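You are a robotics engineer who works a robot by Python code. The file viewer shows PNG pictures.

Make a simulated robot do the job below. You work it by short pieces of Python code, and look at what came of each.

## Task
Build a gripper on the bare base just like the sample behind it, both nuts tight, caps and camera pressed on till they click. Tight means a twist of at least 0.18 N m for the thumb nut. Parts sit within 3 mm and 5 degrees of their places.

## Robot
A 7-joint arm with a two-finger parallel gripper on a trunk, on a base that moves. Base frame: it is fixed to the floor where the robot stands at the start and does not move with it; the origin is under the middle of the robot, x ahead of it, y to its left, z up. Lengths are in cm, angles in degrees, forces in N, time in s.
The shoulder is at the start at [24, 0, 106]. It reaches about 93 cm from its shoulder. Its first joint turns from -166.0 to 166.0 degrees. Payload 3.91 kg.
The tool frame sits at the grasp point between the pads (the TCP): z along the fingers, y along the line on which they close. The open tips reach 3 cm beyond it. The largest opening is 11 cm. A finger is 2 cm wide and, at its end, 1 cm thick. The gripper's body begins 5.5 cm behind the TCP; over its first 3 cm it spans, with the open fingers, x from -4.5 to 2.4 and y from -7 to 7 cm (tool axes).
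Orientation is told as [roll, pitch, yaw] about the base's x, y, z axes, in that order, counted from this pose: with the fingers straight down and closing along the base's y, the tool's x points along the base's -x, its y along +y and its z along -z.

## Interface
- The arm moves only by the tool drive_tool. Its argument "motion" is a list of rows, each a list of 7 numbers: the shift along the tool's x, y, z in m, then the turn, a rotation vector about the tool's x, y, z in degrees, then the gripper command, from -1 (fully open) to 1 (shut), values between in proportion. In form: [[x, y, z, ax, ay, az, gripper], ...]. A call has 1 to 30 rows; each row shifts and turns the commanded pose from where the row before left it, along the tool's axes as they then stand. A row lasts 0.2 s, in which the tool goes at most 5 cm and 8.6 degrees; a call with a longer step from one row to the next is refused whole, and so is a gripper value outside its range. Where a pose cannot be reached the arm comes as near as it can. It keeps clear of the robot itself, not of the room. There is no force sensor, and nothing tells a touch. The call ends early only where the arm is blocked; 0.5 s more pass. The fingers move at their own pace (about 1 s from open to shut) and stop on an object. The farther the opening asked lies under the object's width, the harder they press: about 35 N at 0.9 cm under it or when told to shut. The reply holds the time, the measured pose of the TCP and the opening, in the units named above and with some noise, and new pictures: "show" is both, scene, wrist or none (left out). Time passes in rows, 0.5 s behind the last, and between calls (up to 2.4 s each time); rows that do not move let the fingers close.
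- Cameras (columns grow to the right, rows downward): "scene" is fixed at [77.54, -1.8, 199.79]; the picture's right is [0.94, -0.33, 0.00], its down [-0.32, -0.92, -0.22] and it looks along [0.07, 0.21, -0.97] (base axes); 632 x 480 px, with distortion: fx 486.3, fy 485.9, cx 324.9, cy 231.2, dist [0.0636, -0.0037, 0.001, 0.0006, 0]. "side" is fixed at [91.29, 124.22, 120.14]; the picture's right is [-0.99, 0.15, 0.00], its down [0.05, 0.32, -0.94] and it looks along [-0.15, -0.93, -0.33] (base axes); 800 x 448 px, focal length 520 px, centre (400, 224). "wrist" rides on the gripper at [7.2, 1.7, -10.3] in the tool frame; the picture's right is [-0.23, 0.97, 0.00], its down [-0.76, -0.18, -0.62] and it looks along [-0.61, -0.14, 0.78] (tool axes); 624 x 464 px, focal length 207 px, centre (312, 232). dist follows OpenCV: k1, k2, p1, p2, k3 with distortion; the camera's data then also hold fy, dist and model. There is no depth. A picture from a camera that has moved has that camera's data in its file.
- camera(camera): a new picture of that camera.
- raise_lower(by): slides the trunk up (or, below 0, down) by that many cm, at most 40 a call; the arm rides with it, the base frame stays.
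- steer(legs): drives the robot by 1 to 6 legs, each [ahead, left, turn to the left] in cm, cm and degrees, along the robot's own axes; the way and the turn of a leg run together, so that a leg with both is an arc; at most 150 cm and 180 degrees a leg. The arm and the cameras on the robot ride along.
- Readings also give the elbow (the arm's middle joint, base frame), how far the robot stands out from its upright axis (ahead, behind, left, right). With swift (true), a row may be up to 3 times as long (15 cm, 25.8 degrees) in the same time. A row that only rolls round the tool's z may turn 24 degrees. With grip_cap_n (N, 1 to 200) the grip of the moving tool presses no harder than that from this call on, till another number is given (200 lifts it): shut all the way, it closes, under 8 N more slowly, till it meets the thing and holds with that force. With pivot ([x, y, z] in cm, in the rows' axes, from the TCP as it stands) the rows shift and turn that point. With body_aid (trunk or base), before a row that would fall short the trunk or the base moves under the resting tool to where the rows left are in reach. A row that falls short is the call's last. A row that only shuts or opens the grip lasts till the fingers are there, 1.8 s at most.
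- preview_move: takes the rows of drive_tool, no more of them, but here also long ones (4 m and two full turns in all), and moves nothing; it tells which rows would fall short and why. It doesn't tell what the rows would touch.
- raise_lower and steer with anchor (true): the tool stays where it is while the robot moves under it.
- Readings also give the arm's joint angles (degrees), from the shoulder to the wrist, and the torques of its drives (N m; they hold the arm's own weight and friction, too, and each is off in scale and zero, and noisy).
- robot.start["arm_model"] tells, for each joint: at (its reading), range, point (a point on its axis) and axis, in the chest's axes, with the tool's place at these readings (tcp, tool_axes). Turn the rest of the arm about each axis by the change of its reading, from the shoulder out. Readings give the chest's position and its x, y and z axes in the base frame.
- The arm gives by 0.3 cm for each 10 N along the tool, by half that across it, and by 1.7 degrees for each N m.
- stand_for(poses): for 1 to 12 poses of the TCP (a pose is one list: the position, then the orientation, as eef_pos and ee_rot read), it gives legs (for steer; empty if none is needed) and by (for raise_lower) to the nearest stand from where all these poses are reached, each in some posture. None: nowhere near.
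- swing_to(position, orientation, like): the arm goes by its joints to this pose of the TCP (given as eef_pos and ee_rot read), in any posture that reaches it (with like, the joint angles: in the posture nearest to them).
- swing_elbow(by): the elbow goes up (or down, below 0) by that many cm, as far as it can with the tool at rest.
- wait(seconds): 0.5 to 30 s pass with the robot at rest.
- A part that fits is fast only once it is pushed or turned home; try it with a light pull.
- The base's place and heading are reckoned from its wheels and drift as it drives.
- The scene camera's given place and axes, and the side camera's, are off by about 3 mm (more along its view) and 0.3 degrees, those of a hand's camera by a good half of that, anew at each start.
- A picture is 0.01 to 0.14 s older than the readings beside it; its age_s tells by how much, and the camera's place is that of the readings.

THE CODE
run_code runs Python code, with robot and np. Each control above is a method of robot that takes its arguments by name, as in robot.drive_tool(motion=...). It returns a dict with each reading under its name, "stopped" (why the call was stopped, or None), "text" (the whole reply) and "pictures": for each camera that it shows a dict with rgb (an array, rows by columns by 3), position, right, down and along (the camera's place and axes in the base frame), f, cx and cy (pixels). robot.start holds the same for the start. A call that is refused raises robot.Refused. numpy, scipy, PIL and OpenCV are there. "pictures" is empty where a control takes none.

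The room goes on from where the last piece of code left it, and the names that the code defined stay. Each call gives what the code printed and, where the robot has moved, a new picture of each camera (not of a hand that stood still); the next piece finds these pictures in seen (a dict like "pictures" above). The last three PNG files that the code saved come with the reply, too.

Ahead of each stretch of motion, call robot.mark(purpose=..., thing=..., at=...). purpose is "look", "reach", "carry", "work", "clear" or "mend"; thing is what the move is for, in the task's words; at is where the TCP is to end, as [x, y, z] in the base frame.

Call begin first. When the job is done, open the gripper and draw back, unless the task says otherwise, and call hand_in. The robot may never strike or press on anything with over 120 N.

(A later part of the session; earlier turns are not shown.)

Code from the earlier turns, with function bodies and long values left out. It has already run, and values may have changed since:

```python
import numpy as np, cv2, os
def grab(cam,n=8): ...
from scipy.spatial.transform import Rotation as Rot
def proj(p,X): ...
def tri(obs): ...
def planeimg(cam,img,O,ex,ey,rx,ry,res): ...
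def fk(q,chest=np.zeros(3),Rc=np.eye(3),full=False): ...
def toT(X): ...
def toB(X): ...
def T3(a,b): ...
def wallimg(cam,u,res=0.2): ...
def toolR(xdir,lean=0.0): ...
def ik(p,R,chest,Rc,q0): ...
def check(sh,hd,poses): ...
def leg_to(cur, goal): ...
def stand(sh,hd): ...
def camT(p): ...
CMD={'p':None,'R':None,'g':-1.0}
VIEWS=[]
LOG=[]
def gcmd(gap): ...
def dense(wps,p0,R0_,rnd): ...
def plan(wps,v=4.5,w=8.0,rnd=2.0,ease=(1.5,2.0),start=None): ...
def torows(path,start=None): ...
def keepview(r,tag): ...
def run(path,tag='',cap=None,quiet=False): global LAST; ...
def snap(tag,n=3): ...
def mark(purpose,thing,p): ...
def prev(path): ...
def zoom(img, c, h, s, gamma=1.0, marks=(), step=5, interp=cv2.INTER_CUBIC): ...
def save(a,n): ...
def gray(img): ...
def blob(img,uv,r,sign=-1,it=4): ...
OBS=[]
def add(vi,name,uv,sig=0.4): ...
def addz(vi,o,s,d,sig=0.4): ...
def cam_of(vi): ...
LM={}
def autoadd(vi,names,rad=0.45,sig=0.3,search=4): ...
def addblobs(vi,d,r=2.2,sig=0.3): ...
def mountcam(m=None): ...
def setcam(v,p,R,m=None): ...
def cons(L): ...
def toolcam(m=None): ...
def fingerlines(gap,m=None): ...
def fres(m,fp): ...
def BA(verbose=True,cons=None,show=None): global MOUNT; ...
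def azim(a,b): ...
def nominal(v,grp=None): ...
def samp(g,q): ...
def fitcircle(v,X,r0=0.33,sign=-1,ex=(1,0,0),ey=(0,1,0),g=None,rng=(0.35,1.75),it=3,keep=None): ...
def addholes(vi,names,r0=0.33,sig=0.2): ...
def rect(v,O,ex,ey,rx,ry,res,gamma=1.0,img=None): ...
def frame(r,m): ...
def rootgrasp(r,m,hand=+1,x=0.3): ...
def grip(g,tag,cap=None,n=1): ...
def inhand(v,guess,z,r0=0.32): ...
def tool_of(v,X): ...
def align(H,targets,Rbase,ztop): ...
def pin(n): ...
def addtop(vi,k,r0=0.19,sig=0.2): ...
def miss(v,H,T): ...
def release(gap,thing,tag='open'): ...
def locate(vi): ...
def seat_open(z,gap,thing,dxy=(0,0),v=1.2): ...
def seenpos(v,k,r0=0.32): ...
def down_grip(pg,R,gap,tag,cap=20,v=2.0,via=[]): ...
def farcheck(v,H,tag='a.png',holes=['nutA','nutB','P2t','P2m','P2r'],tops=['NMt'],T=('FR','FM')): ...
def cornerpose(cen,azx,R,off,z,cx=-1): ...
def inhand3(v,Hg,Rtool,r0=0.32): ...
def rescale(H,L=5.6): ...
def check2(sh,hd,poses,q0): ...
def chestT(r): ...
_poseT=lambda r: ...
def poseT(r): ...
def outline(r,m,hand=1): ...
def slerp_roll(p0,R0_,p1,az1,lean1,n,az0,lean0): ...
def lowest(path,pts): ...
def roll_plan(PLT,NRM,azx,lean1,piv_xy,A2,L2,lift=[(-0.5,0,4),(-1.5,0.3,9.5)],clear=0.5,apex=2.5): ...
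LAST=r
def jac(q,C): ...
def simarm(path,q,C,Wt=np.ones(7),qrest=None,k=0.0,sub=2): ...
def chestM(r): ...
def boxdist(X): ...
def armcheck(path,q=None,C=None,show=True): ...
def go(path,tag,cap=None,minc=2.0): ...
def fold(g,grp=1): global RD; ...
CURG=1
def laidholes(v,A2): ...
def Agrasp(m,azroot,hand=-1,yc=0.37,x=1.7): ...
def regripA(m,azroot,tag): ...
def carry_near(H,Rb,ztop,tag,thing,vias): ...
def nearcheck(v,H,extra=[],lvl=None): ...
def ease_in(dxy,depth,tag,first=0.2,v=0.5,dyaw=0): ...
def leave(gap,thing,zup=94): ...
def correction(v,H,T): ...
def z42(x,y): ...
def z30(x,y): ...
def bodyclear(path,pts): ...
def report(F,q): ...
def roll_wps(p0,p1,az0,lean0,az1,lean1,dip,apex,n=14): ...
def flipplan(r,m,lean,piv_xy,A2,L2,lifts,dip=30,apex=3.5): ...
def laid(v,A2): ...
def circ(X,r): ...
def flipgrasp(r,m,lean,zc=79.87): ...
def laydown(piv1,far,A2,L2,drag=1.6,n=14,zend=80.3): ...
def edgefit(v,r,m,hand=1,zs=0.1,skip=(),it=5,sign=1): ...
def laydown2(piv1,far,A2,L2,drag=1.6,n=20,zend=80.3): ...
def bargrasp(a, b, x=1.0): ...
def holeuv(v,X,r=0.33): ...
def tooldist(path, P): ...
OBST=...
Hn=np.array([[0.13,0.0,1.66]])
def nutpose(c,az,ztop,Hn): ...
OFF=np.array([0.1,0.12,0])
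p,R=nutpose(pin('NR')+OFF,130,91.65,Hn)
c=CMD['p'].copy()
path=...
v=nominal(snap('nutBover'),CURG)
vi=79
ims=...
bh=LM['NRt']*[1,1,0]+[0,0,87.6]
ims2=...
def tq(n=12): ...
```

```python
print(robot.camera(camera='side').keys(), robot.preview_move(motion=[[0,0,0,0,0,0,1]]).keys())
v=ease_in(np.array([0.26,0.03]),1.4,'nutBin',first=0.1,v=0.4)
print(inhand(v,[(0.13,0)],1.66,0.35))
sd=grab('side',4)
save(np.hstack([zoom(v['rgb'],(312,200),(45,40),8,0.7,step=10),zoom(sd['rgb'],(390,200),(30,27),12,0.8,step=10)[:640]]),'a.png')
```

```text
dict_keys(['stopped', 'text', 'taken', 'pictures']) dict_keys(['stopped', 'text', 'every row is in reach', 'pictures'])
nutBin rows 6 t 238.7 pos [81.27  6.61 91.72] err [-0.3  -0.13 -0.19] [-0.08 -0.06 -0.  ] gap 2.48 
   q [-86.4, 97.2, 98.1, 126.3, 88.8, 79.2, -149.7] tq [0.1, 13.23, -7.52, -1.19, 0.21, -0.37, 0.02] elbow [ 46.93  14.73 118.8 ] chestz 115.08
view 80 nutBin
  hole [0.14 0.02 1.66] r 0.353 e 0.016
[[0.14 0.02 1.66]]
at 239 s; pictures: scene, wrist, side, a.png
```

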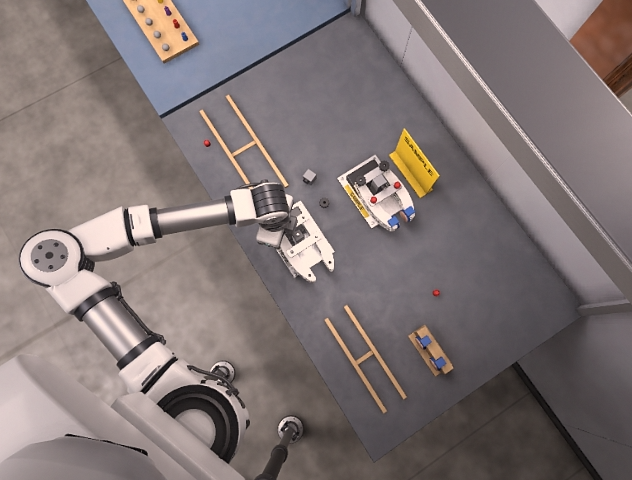

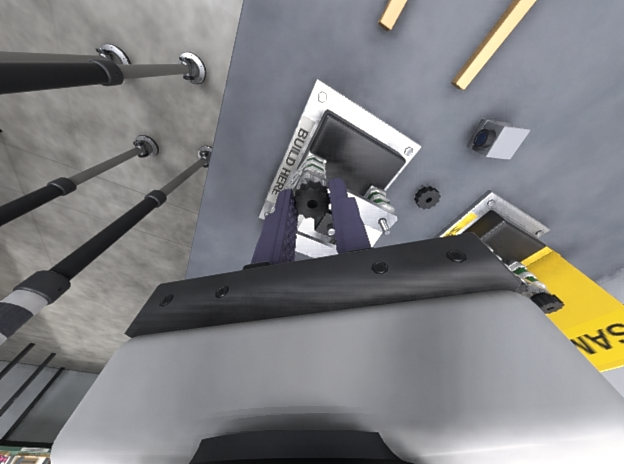

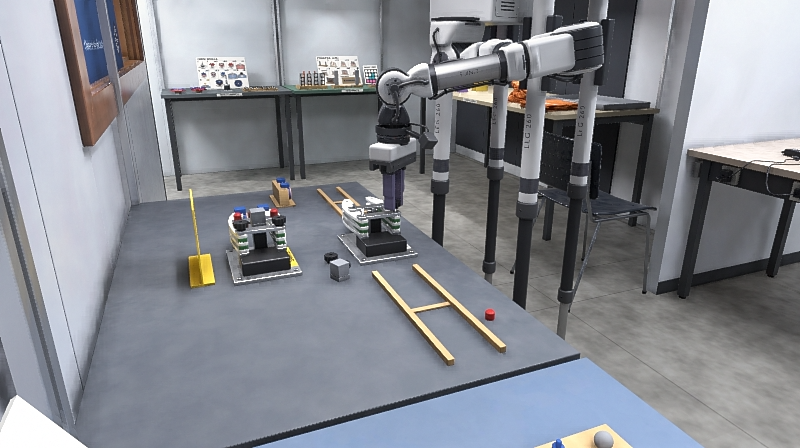

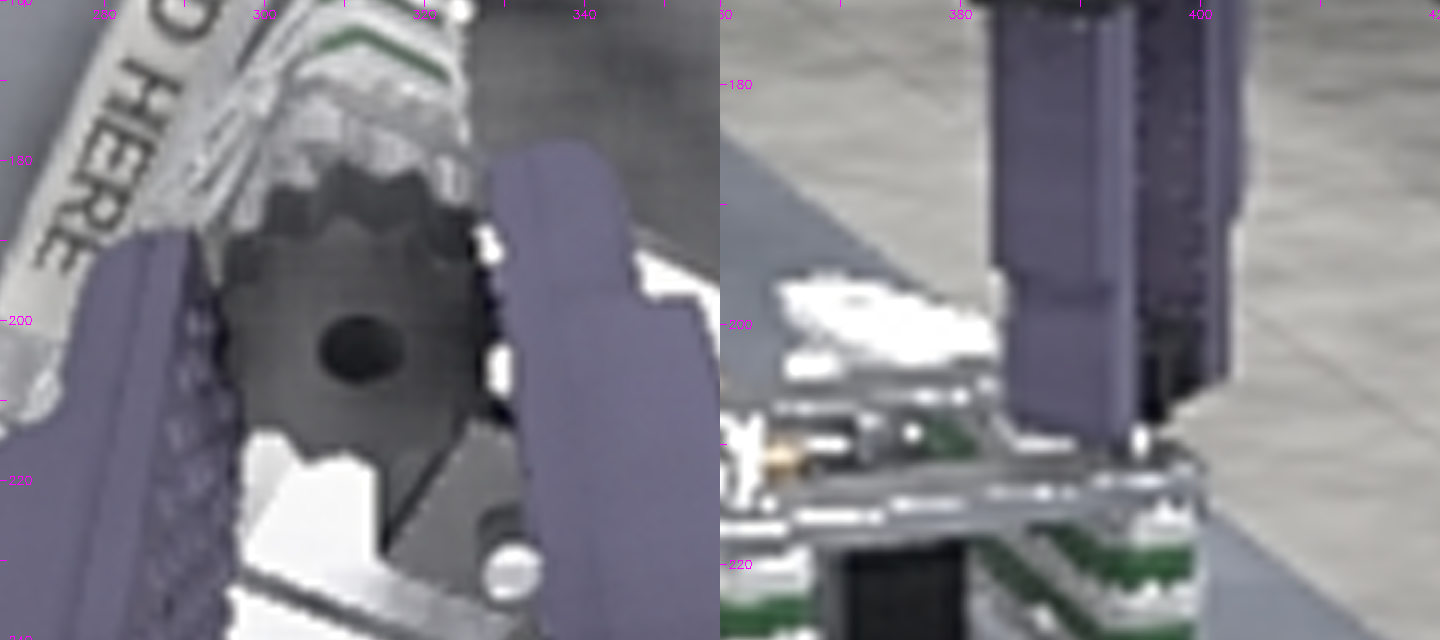

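```python
def relocate(v,prevv,names=('FRt','nutA','cFR','cNF','cNR','peg'),sp=0.25):
    pass
vi=80; v['sp']=0.25
# start from the offset found in the view before
dprev=VIEWS[79]['d']; p0,R0=v['pose']; v['pose']=(p0+dprev[:3],Rot.from_rotvec(np.radians(dprev[3:])).as_matrix()@R0); setcam(v,*v['pose'])
def addcorner(vi,k,sig=0.5,w=5):
    v=VIEWS[vi]; nb={'cFR':('cFF','cNR'),'cNR':('cNF','cFR'),'cNF':('cNR','cFF'),'cFF':('cFR','cNF')}[k]; g=gray(v['rgb']); L=[]
    cen=proj(v,np.mean([LM[x] for x in('cFR','cFF','cNR','cNF')],0))[0]
    for o in nb:
        d=(LM[o]-LM[k]); d/=np.linalg.norm(d); P=proj(v,LM[k]+np.linspace(0.25,1.3,10)[:,None]*d); t=P[-1]-P[0]; t/=np.linalg.norm(t); n=np.array([-t[1],t[0]]); n*=np.sign(n@(P[0]-cen))
        s=np.linspace(-w/2,w/2,41); val=samp(g,(P[:,None]+s[None,:,None]*n).reshape(-1,2)).reshape(len(P),-1); gr=np.clip(-np.diff(val,axis=1),0,None); ww=np.clip(gr-0.5*gr.max(1,keepdims=True),0,None)
        off=np.median((ww*(s[1:]+s[:-1])/2).sum(1)/np.maximum(ww.sum(1),1e-9)); L.append((n,n@P[0]+off-0.15))
    q=np.linalg.solve(np.array([l[0] for l in L]),[l[1] for l in L]); OBS[:]=[o for o in OBS if not(o[0]==vi and o[1]==k)]; add(vi,k,q,sig); print(vi,k,q-proj(v,LM[k])[0])
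for rep in range(2):
    addholes(vi,['nutA'],0.35); addtop(vi,'FRt',0.2,sig=0.3); addtop(vi,'peg',0.3,sig=0.3); addcorner(vi,'cFR'); addcorner(vi,'cNR'); locate(vi)
e=miss(v,Hn,[pin('NR')])
```

```text
80 nutA [-0.08  0.01  0.  ] r 0.320 e 0.019 True
80 FRt [-0.04 -0.06  0.  ] r 0.199 e 0.011 True
80 peg [-0.12 -0.04  0.  ] r 0.336 e 0.025 True
80 cFR [-0.94  0.1 ]
80 cNR [-0.66  0.42]
locate 80 [-0.33 -0.12 -0.18 -0.09  0.03  0.01] res {'nutA': [-0.0, 0.2], 'FRt': [-0.2, -0.4], 'peg': [0.5, 0.2], 'cFR': [0.2, -0.3], 'cNR': [-0.6, -0.2]}
80 nutA [-0.02  0.02  0.  ] r 0.319 e 0.019 True
80 FRt [ 0.04 -0.02  0.  ] r 0.199 e 0.011 True
80 peg [-0.05 -0.    0.  ] r 0.336 e 0.025 True
80 cFR [-0.16  0.19]
80 cNR [0.52 0.22]
locate 80 [-0.32 -0.12 -0.19 -0.08  0.03 -0.  ] res {'nutA': [-0.0, 0.2], 'FRt': [-0.2, -0.4], 'peg': [0.4, 0.2], 'cFR': [0.1, -0.2], 'cNR': [-0.6, -0.2]}
holes [[81.16  6.73 90.06]] 
pin-hole [-0.03 -0.03] yaw err 0.00
at 239 s; pictures: none, as the robot has not moved
```

```python
mark('work','thumb nut',CMD['p']-[0,0,1.0])
run(plan([(CMD['p']+[-0.02,-0.02,-0.7],CMD['R'],None)],v=0.35,ease=(1,1)),'nutBdown'); v=nominal(snap('nutBdown'),CURG)
def relocate(vi,dprev,tops=('FRt','peg'),holes=('nutA',),corners=('cFR','cNR'),sp=0.25):
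    v=VIEWS[vi]; v['sp']=sp; nominal(v,CURG); p0,R0=v['pose']; v['pose']=(p0+dprev[:3],Rot.from_rotvec(np.radians(dprev[3:])).as_matrix()@R0); setcam(v,*v['pose'])
    import io,contextlib
    for rep in range(3):
        with contextlib.redirect_stdout(io.StringIO()) if rep<2 else contextlib.nullcontext():
            addholes(vi,holes,0.34)
            for k in tops: addtop(vi,k,0.3 if k=='peg' else 0.2,sig=0.3)
            for k in corners: addcorner(vi,k)
            locate(vi)
relocate(81,VIEWS[80]['d'])
h=inhand(v,[(0.13,0)],1.66,0.35); e=miss(v,Hn,[pin('NR')])
save(zoom(v['rgb'],(312,200),(45,40),8,0.7,step=10),'a.png')
```

```text
nutBdown rows 4 t 239.7 pos [81.28  6.72 91.6 ] err [-0.28 -0.    0.39] [ -0.   -0.  -49.9] gap 2.48 
   q [-86.2, 97.0, 98.5, 126.2, 89.2, 79.2, -149.8] tq [1.05, 10.86, -3.76, -0.65, 0.22, -0.98, -0.06] elbow [ 46.81  14.93 119.14] chestz 115.02
view 81 nutBdown
81 nutA [-0.02  0.02  0.  ] r 0.313 e 0.010 True
81 FRt [ 0.03 -0.02  0.  ] r 0.197 e 0.016 True
81 peg [-0.05  0.    0.  ] r 0.329 e 0.032 True
81 cFR [-0.16  0.26]
81 cNR [0.7  0.34]
locate 81 [-0.34 -0.08  0.24 -0.07  0.04  0.  ] res {'nutA': [-0.0, 0.2], 'FRt': [-0.2, -0.3], 'peg': [0.5, 0.2], 'cFR': [0.2, -0.3], 'cNR': [-0.7, -0.3]}
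  hole [0.17 0.01 1.66] r 0.347 e 0.084
holes [[81.12  6.74 89.79]] 
pin-hole [ 0.01 -0.04] yaw err 0.00
at 240 s; pictures: scene, wrist, side, a.png
```

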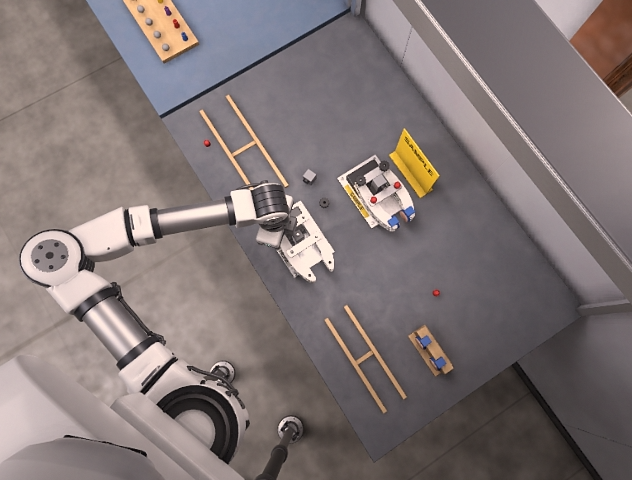

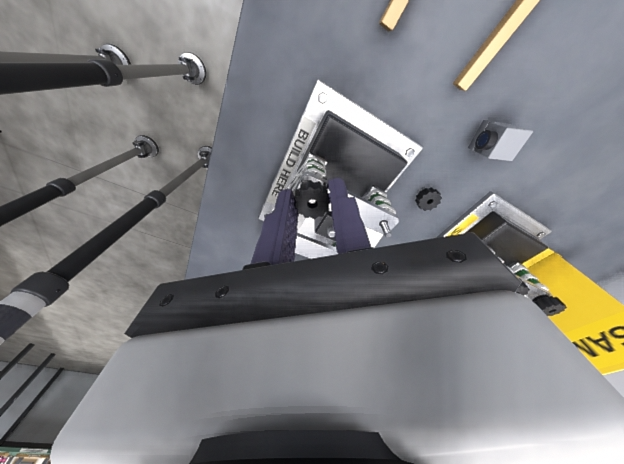

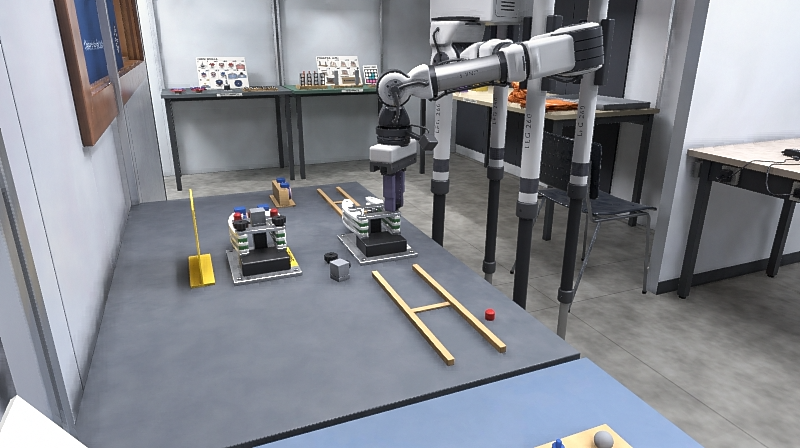

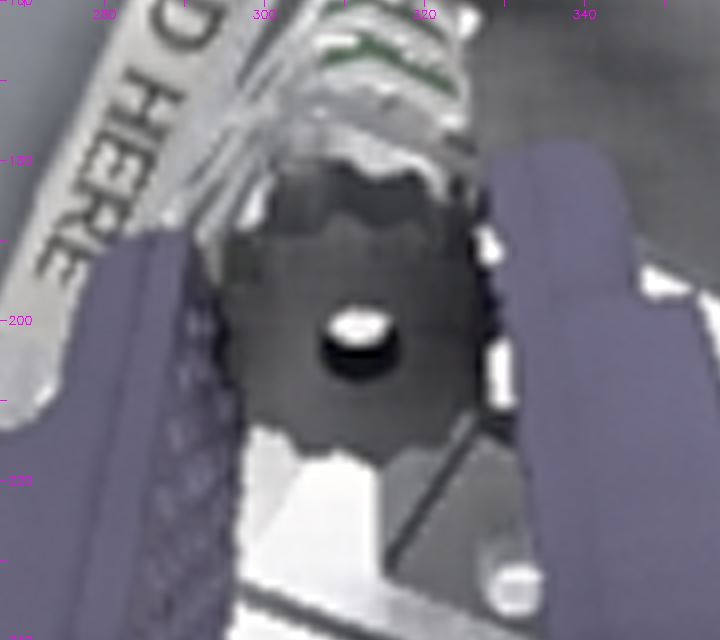

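```python
import types
R0=np.diag([-1.,1,-1])
print(np.degrees(Rot.from_matrix(poseT(LAST)[1]@CMD['R'].T).as_rotvec()))
import dis
used=set()
def gl(co):
    for i in dis.get_instructions(co):
        if i.opname=='LOAD_GLOBAL': used.add(i.argval)
    for c_ in co.co_consts:
        if hasattr(c_,'co_code'): gl(c_)
for k_,f_ in list(globals().items()):
    if isinstance(f_,types.FunctionType) and f_.__globals__ is globals(): gl(f_.__code__)
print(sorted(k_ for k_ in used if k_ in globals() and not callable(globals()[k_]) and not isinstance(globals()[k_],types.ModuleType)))
def rollsteps(deg,mx=22):
    s=np.sign(deg); D=abs(deg); n=int(np.ceil(D/mx))
    while True:
        t=np.arange(n)+0.5; sp=np.minimum(1,np.minimum(t/1.2,(n-t)/1.2))
        if sp.sum()*mx>=D: break
        n+=1
    return s*sp/sp.sum()*D
def rawrun(rows,piv,tag,cap=None,**kw):
    """rows about the pivot piv (tool axes, cm); keeps CMD up to date"""
    global LAST
    if cap is not None: kw['grip_cap_n']=cap
    r=robot.drive_tool(motion=[[float(x) for x in w] for w in rows],pivot=[float(x) for x in piv],**kw)
    p,R=CMD['p'].copy(),CMD['R'].copy(); P=p+R@piv
    for w in rows: P=P+R@(np.array(w[:3])*100); R=R@Rot.from_rotvec(np.radians(w[3:6])).as_matrix()
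    CMD['p'],CMD['R'],CMD['g']=P-R@piv,R,rows[-1][6]; LAST=r; pm,Rm=poseT(r); er=np.degrees(Rot.from_matrix(Rm@R.T).as_rotvec())
    LOG.append((tag,CMD['p'].copy(),CMD['R'].copy(),{k:v for k,v in r.items() if k!='pictures'}))
    print(tag,'rows',len(rows),'t',r['time'],'pos',pm,'err',pm-CMD['p'],er,'gap',r['finger_gap'],'\n   q',r['joint angles'],'tq',r['joint torques'],'roll room',r["joints allow a turn about the tool's z of"])
    if r['stopped'] or np.linalg.norm(pm-CMD['p'])>1.0 or np.abs(er).max()>4: print('STOPPED',r['text']); raise RuntimeError('stopped')
    return r
piv=np.array([0.13,0,0])
rows=[[0,0,0,0,0,a_,1.0] for a_ in rollsteps(300)]
print(np.round([w[5] for w in rows],1))
rawrun(rows,piv,'screw1',cap=15); v=nominal(snap('screw1'),CURG)
save(zoom(v['rgb'],(312,200),(45,40),8,0.7,step=10),'a.png')
```

```text
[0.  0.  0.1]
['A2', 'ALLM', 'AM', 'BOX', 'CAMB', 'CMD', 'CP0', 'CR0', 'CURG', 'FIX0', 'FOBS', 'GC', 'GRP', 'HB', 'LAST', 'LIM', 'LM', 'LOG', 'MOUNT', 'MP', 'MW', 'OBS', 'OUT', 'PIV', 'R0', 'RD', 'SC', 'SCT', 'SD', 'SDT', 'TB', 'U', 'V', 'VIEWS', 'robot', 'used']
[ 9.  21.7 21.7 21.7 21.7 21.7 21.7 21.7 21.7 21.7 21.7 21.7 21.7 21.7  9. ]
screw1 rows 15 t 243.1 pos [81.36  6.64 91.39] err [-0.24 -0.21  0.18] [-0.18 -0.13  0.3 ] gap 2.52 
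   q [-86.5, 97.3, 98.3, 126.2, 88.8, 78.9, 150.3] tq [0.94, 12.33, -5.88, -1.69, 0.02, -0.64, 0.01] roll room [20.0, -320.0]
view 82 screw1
at 243 s; pictures: scene, wrist, side, a.png
```

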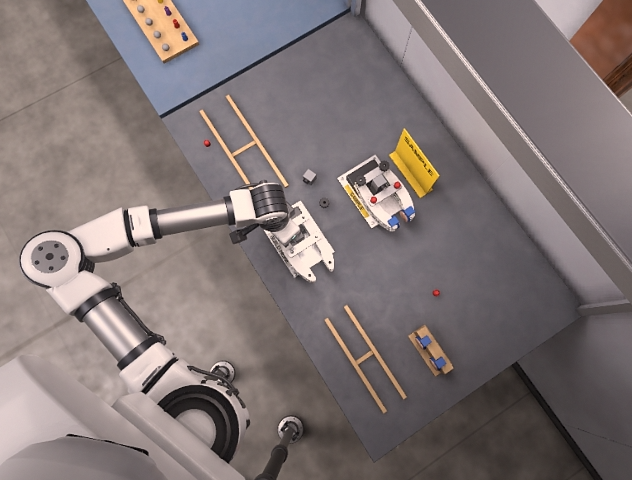

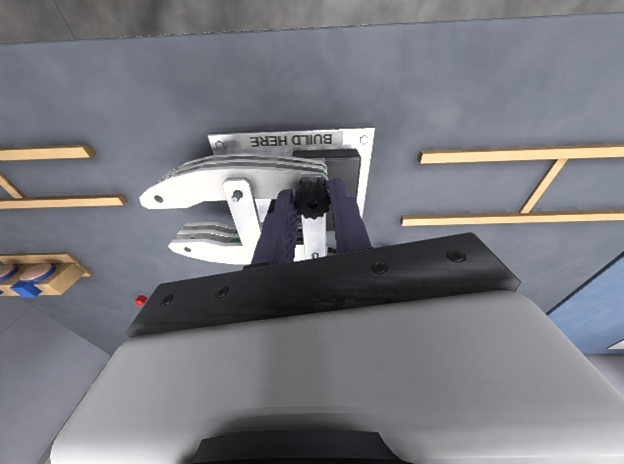

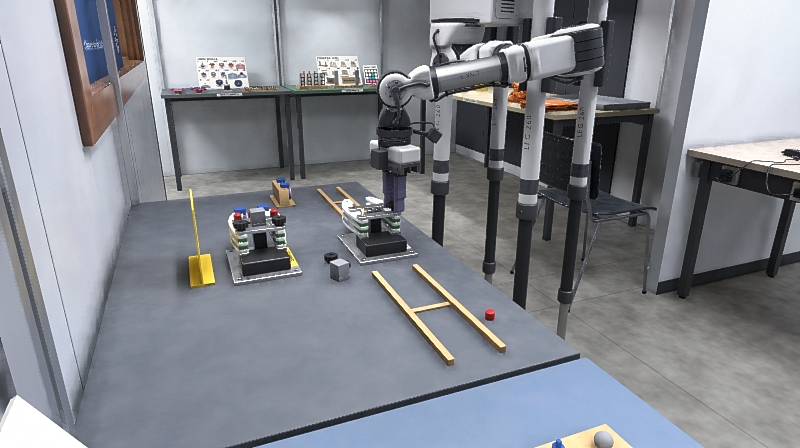

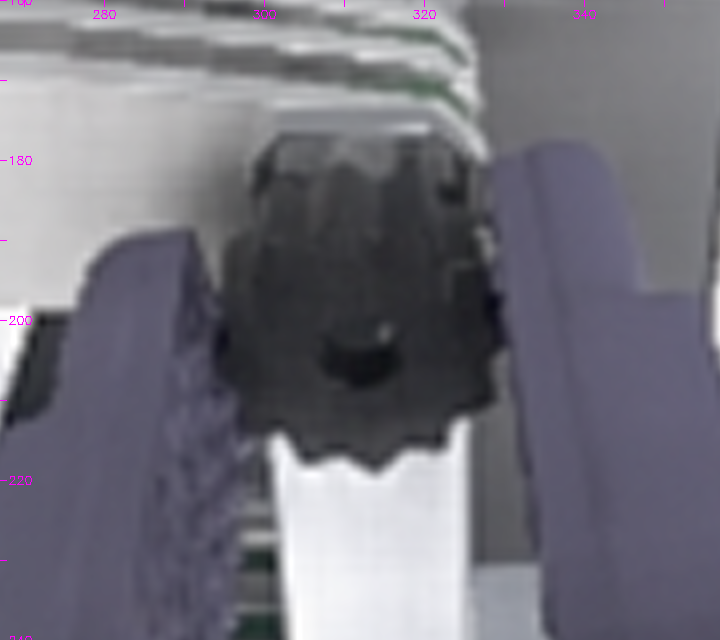

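```python
def circ(c,r,n=40): 
    t=np.linspace(0,2*np.pi,n); return np.array(c)+r*np.c_[np.cos(t),np.sin(t),0*t]
vi=82
relocate(vi,np.array([-0.25,-0.2,0.1,0,0,0]),tops=('NMt',),holes=('FTip','NTip'),corners=('cNR','cNF'))
X,r_,e_=fitcircle(v,(81.13,6.69,89.6),0.35,keep=lambda a:(a<80)|(a>280)|((a>100)&(a<115))|((a>245)&(a<260)),it=4); print(X,r_,e_)
def stroke(lift0,lift1,feed,tag,cap=15,deg=304,back=None):
    back=deg if back is None else back
    def mid(D): n=int(np.ceil((D-16)/24)); return [(D-16)/n]*n
    g=gcmd(3.4); rows=[]
    if lift0: rows.append([0,0,-lift0/100,0,0,0,1.0])
    rows+=[[0,0,0,0,0,0,g],[0,0,-lift1/200,0,0,-8,g]]+[[0,0,0,0,0,-x,g] for x in mid(back)]+[[0,0,-lift1/200,0,0,-8,g],[0,0,0,0,0,0,1.0]]
    rows2=[[0,0,feed/200,0,0,8,1.0]]+[[0,0,0,0,0,x,1.0] for x in mid(deg)]+[[0,0,feed/200,0,0,8,1.0]]
    if len(rows)+len(rows2)<=30: rawrun(rows+rows2,piv,tag,cap=cap)
    else: rawrun(rows,piv,tag+'back',cap=cap); snap(tag+'back'); rawrun(rows2,piv,tag,cap=cap)
    return nominal(snap(tag),CURG)
```

```text
82 FTip [-0.02 -0.04  0.  ] r 0.310 e 0.022 True
82 NTip [0.03 0.02 0.  ] r 0.331 e 0.013 True
82 NMt [-0.01 -0.    0.  ] r 0.158 e 0.035 True
82 cNR [0.44 0.1 ]
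82 cNF [-0.63 -0.93]
locate 82 [-0.39 -0.11  0.17 -0.03 -0.06  0.4 ] res {'FTip': [0.5, 0.2], 'NTip': [-0.5, -0.3], 'NMt': [0.0, 0.1], 'cNR': [-0.4, -0.1], 'cNF': [0.6, 0.9]}
[81.16  6.73 89.6 ] 0.3658163092237808 0.04700250207709343
at 243 s; pictures: none, as the robot has not moved
```

```python
v=stroke(0,0.42,0.16,'screw2')
def nutstate(vi,c,**kw):
    import io,contextlib
    with contextlib.redirect_stdout(io.StringIO()): relocate(vi,VIEWS[vi-1].get('d',np.array([-0.3,-0.15,-0.15,0,0,0])),**kw)
    v=VIEWS[vi]; print('hand',v['pose'][0],v['d'])
    out=[]
    for z in (89.7,89.4,89.1):
        out.append(proj(v,circ([c[0],c[1],z],0.35)))
    return zoom(v['rgb'],(312,200),(35,30),12,0.55,step=10,marks=out)
KW=dict(tops=('NMt',),holes=('FTip','NTip'),corners=('cNR','cNF'))
save(nutstate(len(VIEWS)-1,pin('NR'),**KW),'a.png')
```

```text
screw2 rows 30 t 251.1 pos [81.51  6.83 91.33] err [-0.09 -0.02 -0.14] [-0.08 -0.12  0.2 ] gap 2.5 
   q [-86.3, 96.1, 98.5, 126.0, 90.0, 79.4, 150.2] tq [1.21, 12.84, -6.75, -0.47, -0.48, -0.25, 0.04] roll room [20.0, -320.0]
view 83 screw2
hand [81.33  6.77 91.37] [-0.26 -0.08 -0.1   0.02  0.01  0.59]
at 251 s; pictures: scene, wrist, side, a.png
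```

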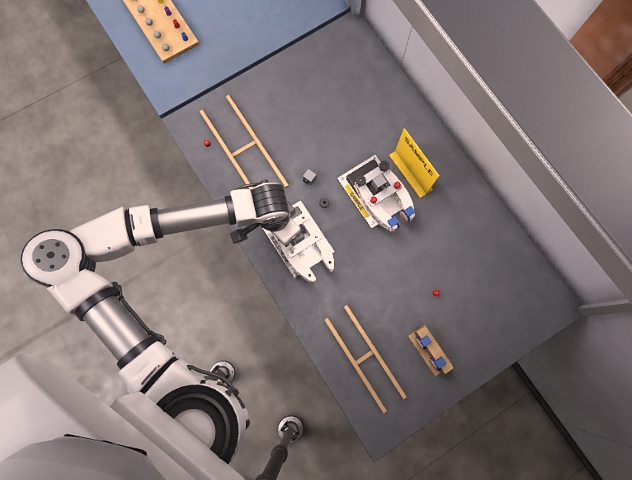

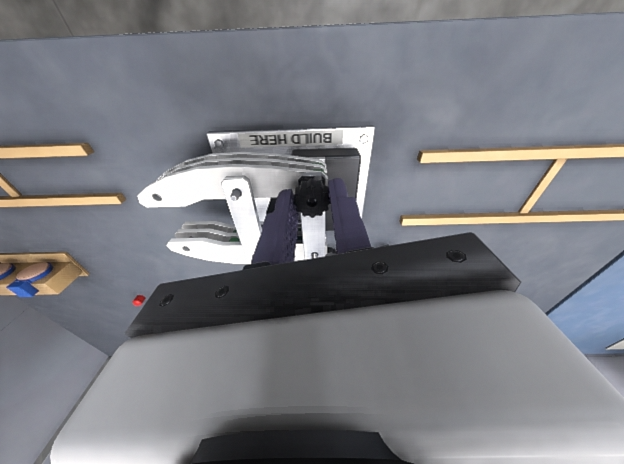

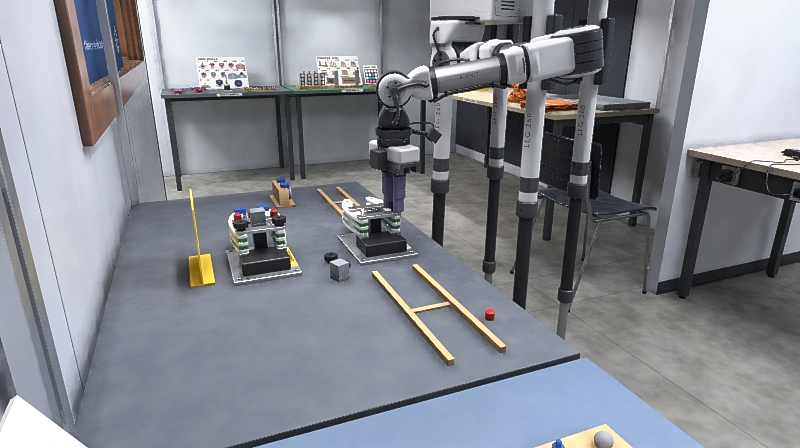

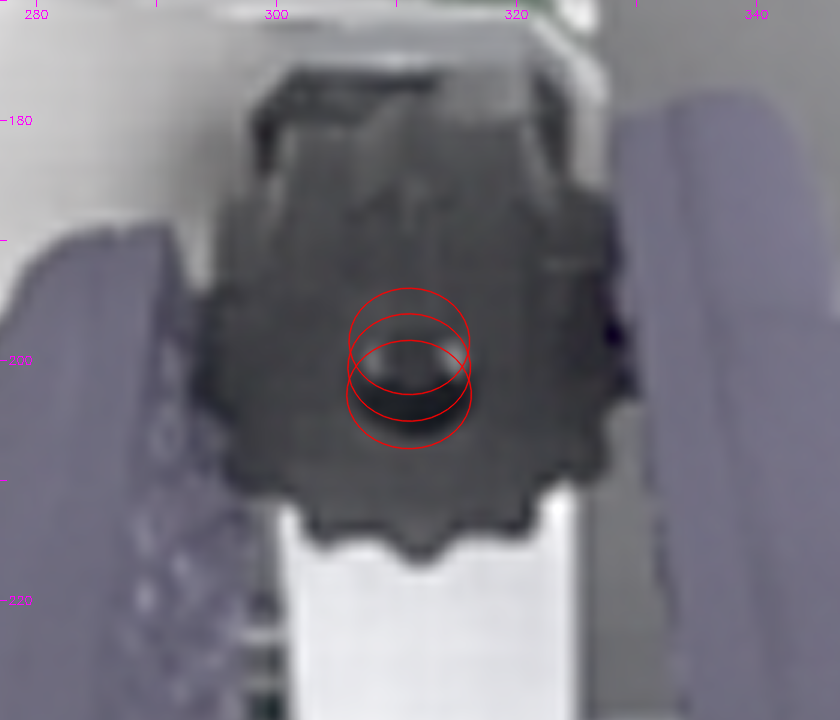

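```python
ims=[zoom(VIEWS[i]['rgb'],(110,45),(110,50),7,0.7,step=10) for i in(77,78)]
save(np.vstack(ims),'a.png')
cand=[]
for i,w in enumerate(VIEWS):
    try:
        X=np.array([104.3,6.6,89.3]); q=proj(w,X)[0]; dep=(X-np.array(w['position']))@np.array(w['along'])
        if dep>0 and 10<q[0]<614 and 5<q[1]<250: cand.append((i,w['tag'],np.round(q),round(dep,1)))
    except Exception as ex: pass
for c_ in cand: print(c_)
```

```text
(0, 'stand1', array([194., 214.]), np.float64(47.1))
(1, 'in1', array([134., 177.]), np.float64(23.4))
(2, 'hoverfar', array([122., 220.]), np.float64(19.1))
(6, 'P6over', array([123., 225.]), np.float64(17.5))
(7, 'P6in', array([104., 239.]), np.float64(15.9))
(11, 'G4over', array([131., 233.]), np.float64(18.1))
(16, 'P1over', array([121., 222.]), np.float64(17.3))
(17, 'P1in', array([104., 238.]), np.float64(15.9))
(26, 'P2over', array([128., 222.]), np.float64(17.9))
(27, 'P2in', array([105., 238.]), np.float64(16.0))
(29, 'farstack', array([138., 210.]), np.float64(19.1))
(59, 'P3hover', array([581., 221.]), np.float64(18.9))
at 251 s; pictures: a.png
```

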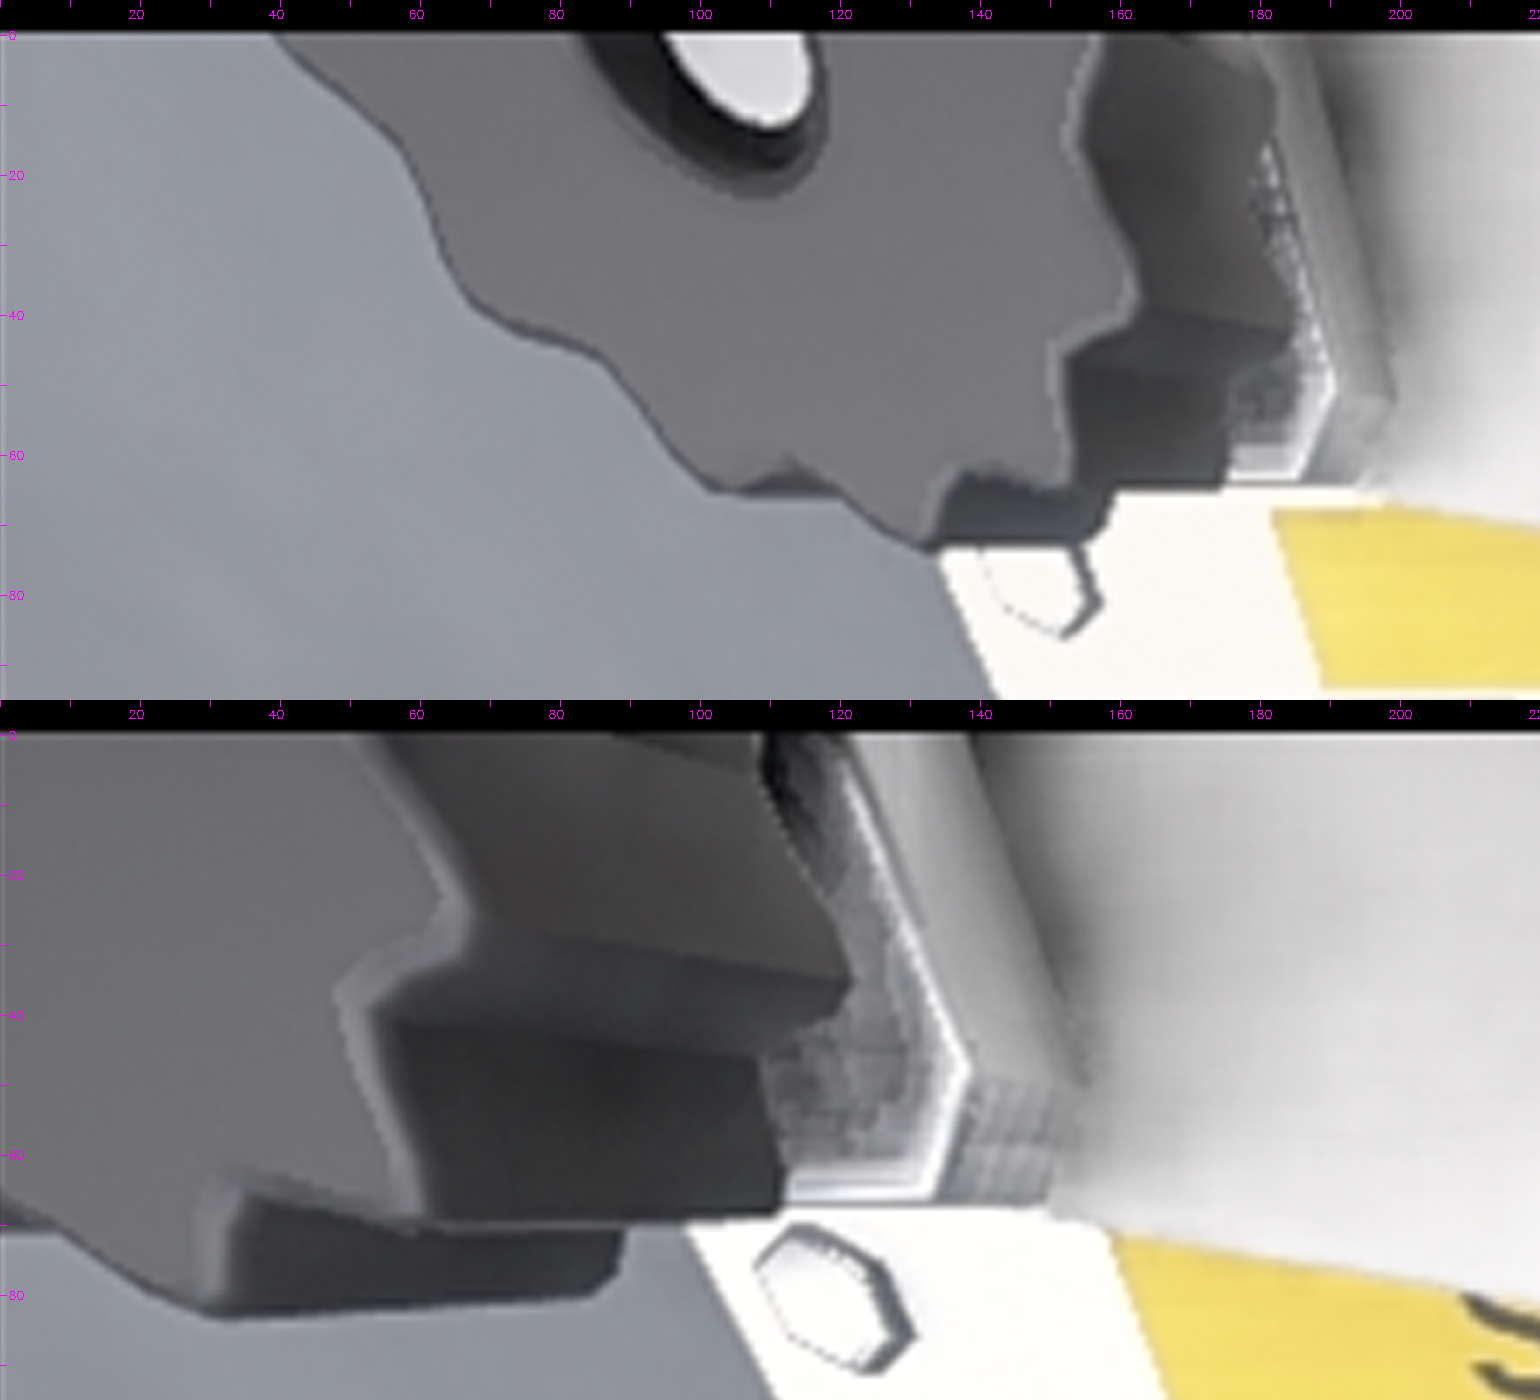

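```python
w7,w8=VIEWS[77],VIEWS[78]
for nm,a7,a8 in [('valley top',(151.4,45),(49.3,36.4)),('tooth top',(162.1,37.1),(65.7,25.7)),('tooth bottom',(184.3,42.9),(121.4,35)),('bar top',(190.6,50),(138.6,47.9)),('bar bottom',(199.3,52.1),(155,50))]:
    print(nm,tri([(w7,a7),(w8,a8)]))
ims=[zoom(VIEWS[i]['rgb'],(370,40),(70,45),7,1.0,step=10) for i in(77,78)]
save(np.vstack(ims),'a.png')
```

```text
valley top (array([103.33,   5.53,  89.5 ]), [array([-0.1, -0.2]), array([0.2, 0.4])])
tooth top (array([103.44,   5.23,  89.49]), [array([0.2, 0.5]), array([-0.4, -0.9])])
tooth bottom (array([103.44,   5.28,  88.35]), [array([-0.1, -0.3]), array([0.1, 0.4])])
bar top (array([103.31,   5.41,  87.8 ]), [array([0.1, 0.4]), array([-0.2, -0.5])])
bar bottom (array([103.29,   5.38,  87.3 ]), [array([-0., -0.]), array([0., 0.])])
at 251 s; pictures: a.png
```

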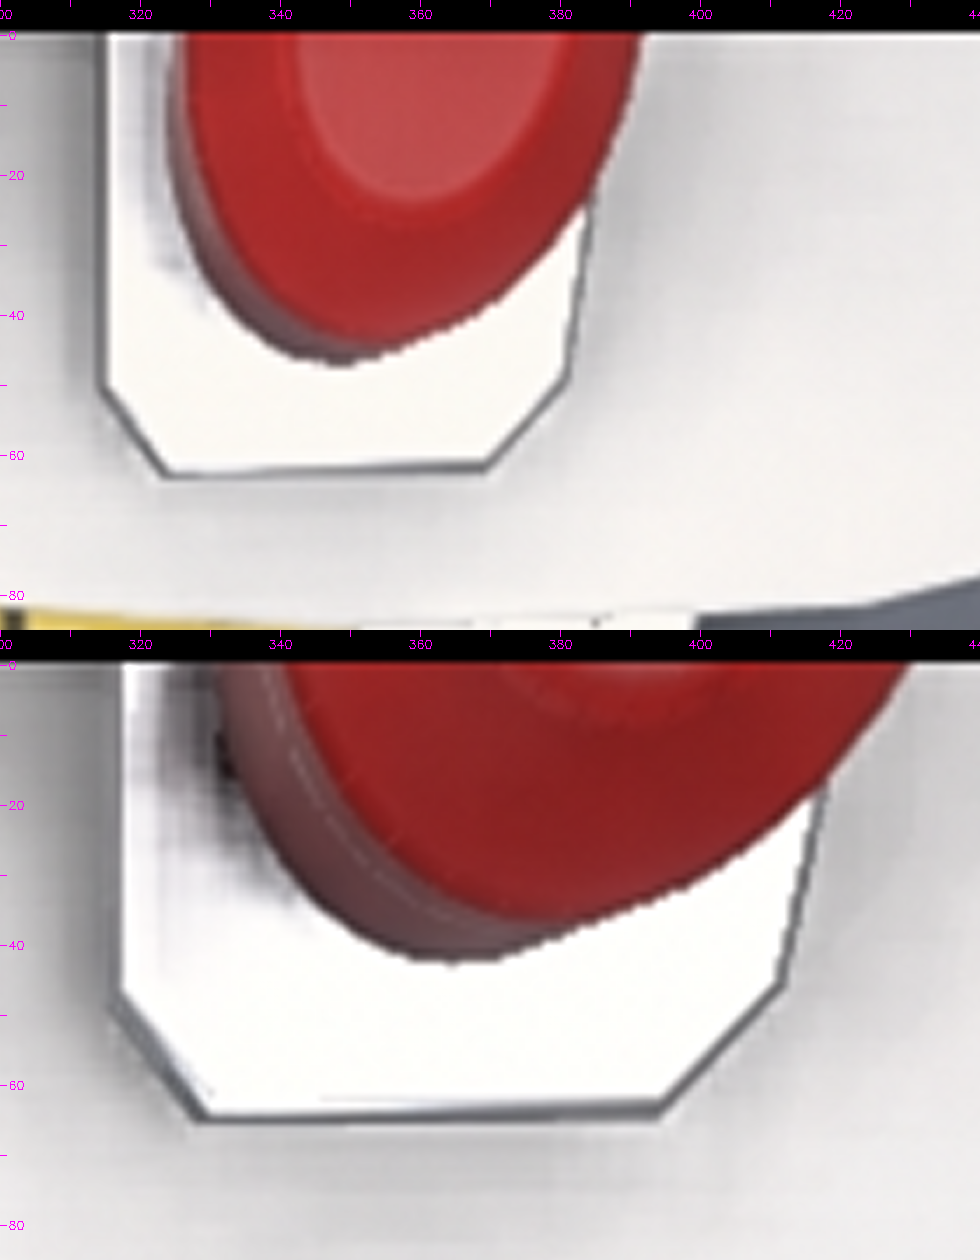

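```python
v=stroke(0,0.0,0.05,'screw3',deg=112,back=304)
ims=[zoom(VIEWS[i]['rgb'],(312,200),(35,30),10,0.55,step=10) for i in(-2,-1)]
save(np.hstack(ims),'a.png')
```

```text
screw3 rows 22 t 257.8 pos [81.13  6.62 91.39] err [-0.22 -0.16 -0.03] [-0.24  0.33  0.2 ] gap 2.5 
   q [-86.7, 96.8, 98.6, 126.5, 89.2, 79.2, -41.7] tq [0.32, 13.75, -8.73, -2.33, 0.35, -0.82, -0.05] roll room [210.0, -130.0]
view 84 screw3
at 258 s; pictures: scene, wrist, side, a.png
```

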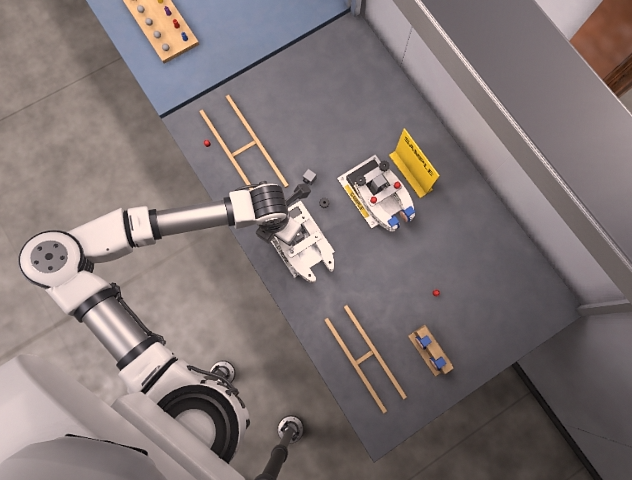

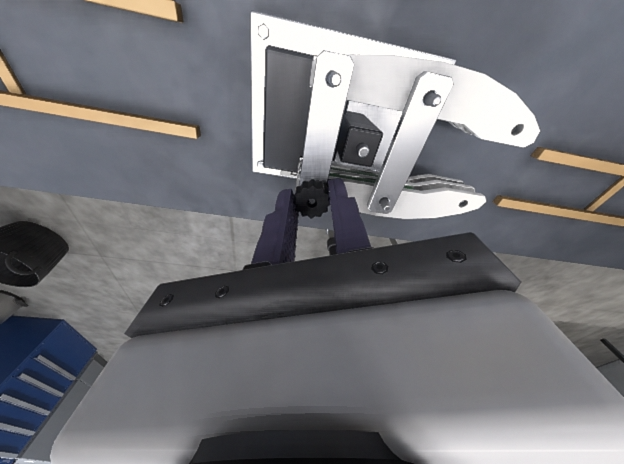

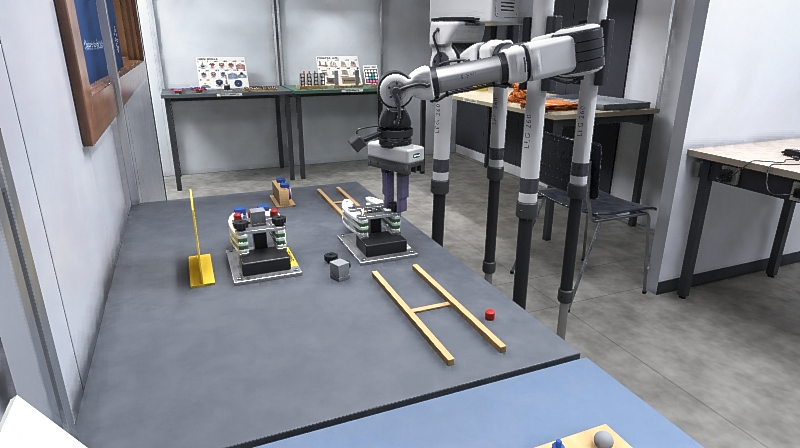

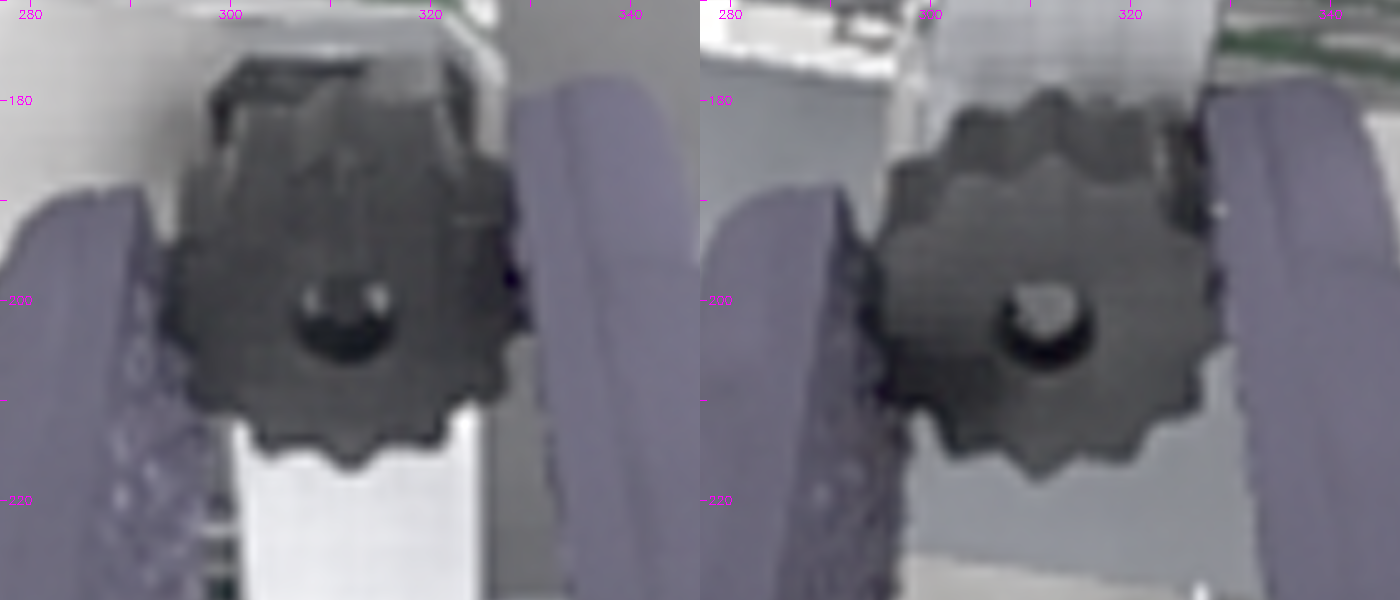

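```python
def fwd(deg,feed,tag,cap=15):
    n=int(np.ceil((deg-16)/24)); rows=[[0,0,feed/200,0,0,8,1.0]]+[[0,0,0,0,0,(deg-16)/n,1.0]]*n+[[0,0,feed/200,0,0,8,1.0]]
    rawrun(rows,piv,tag,cap=cap); return nominal(snap(tag),CURG)
v=fwd(192,0.07,'screw4')
a=nutstate(len(VIEWS)-1,pin('NR'),**KW)
save(np.hstack([zoom(VIEWS[83]['rgb'],(312,200),(35,30),12,0.55,step=10),a]),'a.png')
```

```text
screw4 rows 10 t 260.1 pos [81.44  6.69 91.33] err [-0.15 -0.16 -0.02] [-0.04  0.2   0.3 ] gap 2.49 
   q [-86.2, 96.7, 98.4, 126.0, 89.3, 79.4, 150.3] tq [1.02, 13.08, -6.68, 0.21, -0.36, -0.33, -0.04] roll room [20.0, -320.0]
view 85 screw4
hand [81.3   6.74 91.23] [-0.3  -0.11 -0.12  0.08  0.05  0.55]
at 260 s; pictures: scene, wrist, side, a.png
```

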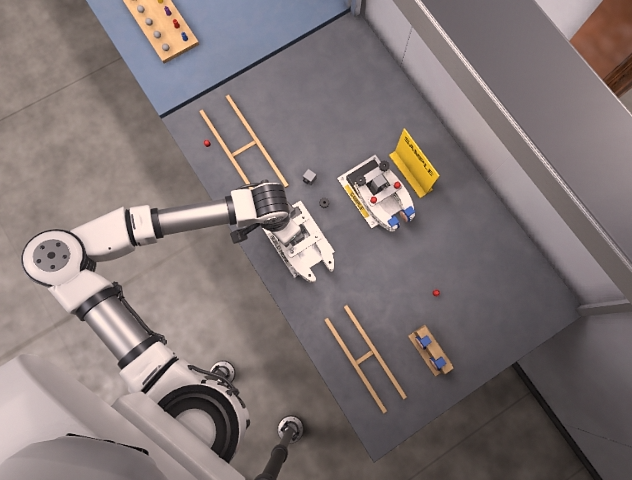

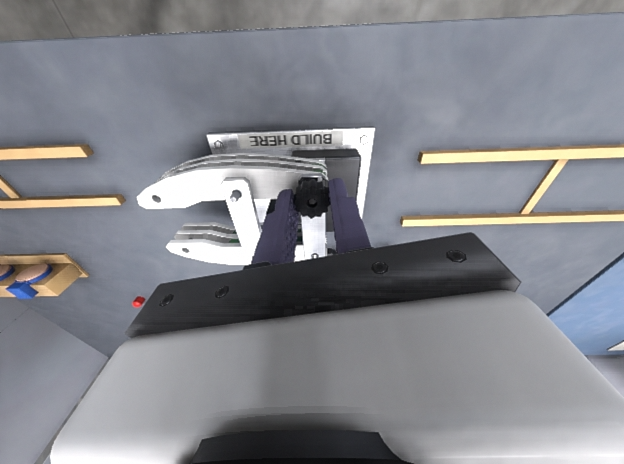

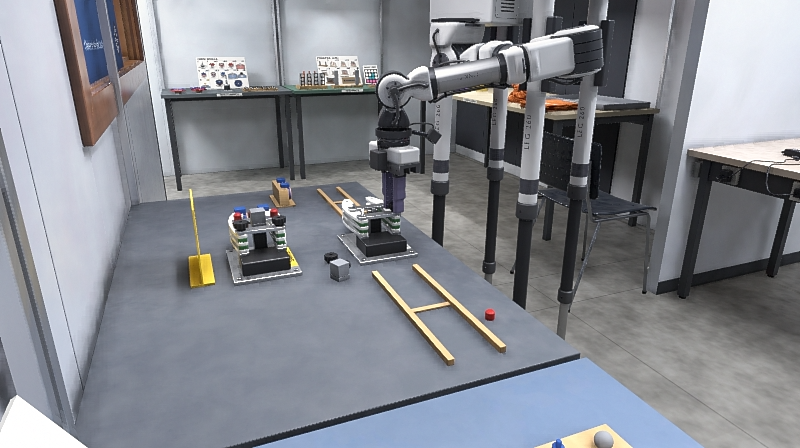

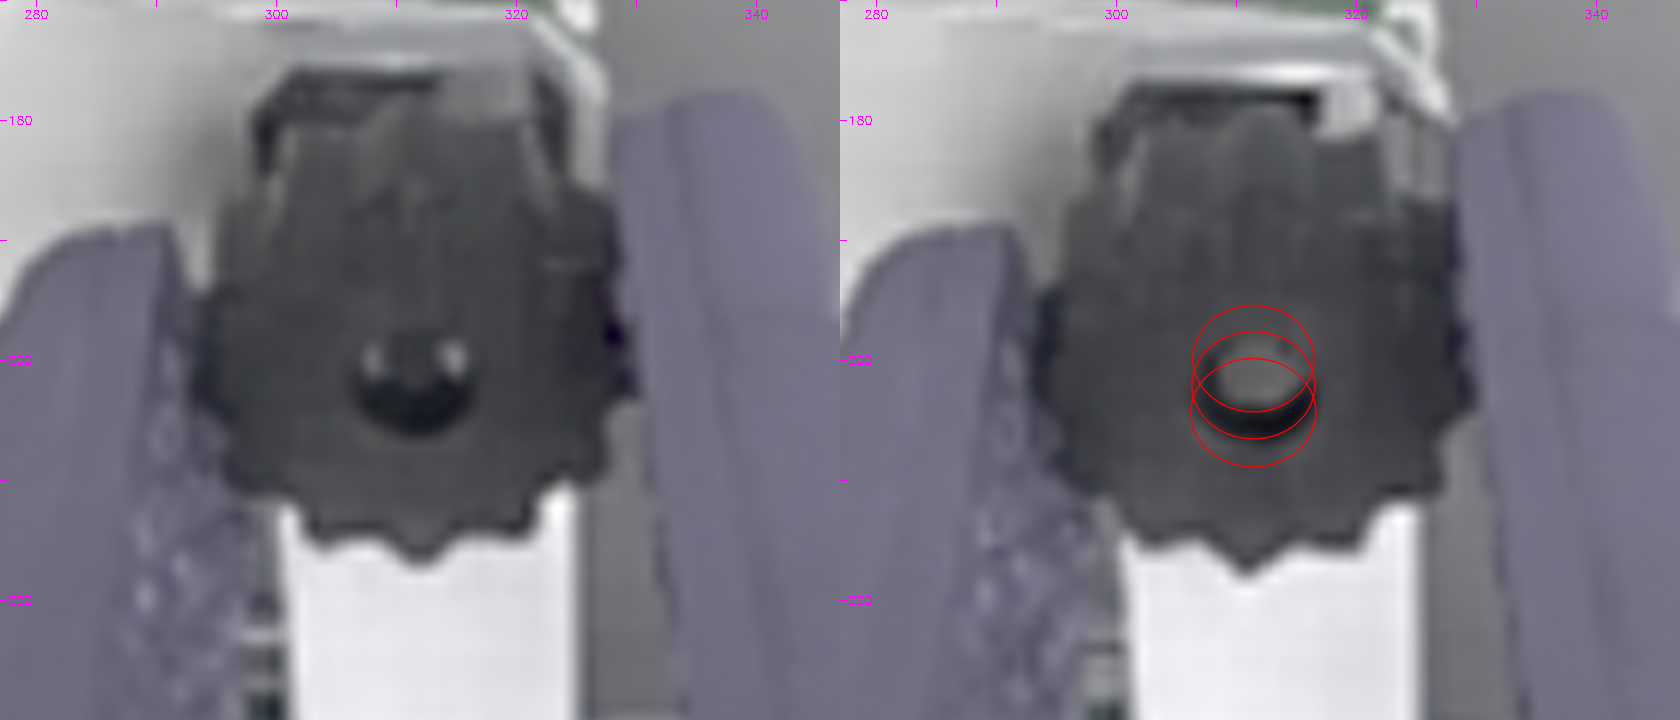

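```python
v=stroke(0,0.05,0.05,'screw5',deg=160,back=304)
ims=[zoom(VIEWS[i]['rgb'],(312,200),(35,30),10,0.55,step=10) for i in(-3,-1)]
save(np.hstack(ims),'a.png')
```

```text
screw5 rows 24 t 266.7 pos [81.07  6.75 91.21] err [-0.29 -0.14 -0.14] [-0.05  0.13  0.4 ] gap 2.5 
   q [-86.6, 96.8, 99.0, 126.3, 89.6, 79.0, 6.3] tq [2.18, 12.91, -8.26, -0.21, -0.24, -1.05, -0.06] roll room [160.0, -170.0]
view 86 screw5
at 267 s; pictures: scene, wrist, side, a.png
```

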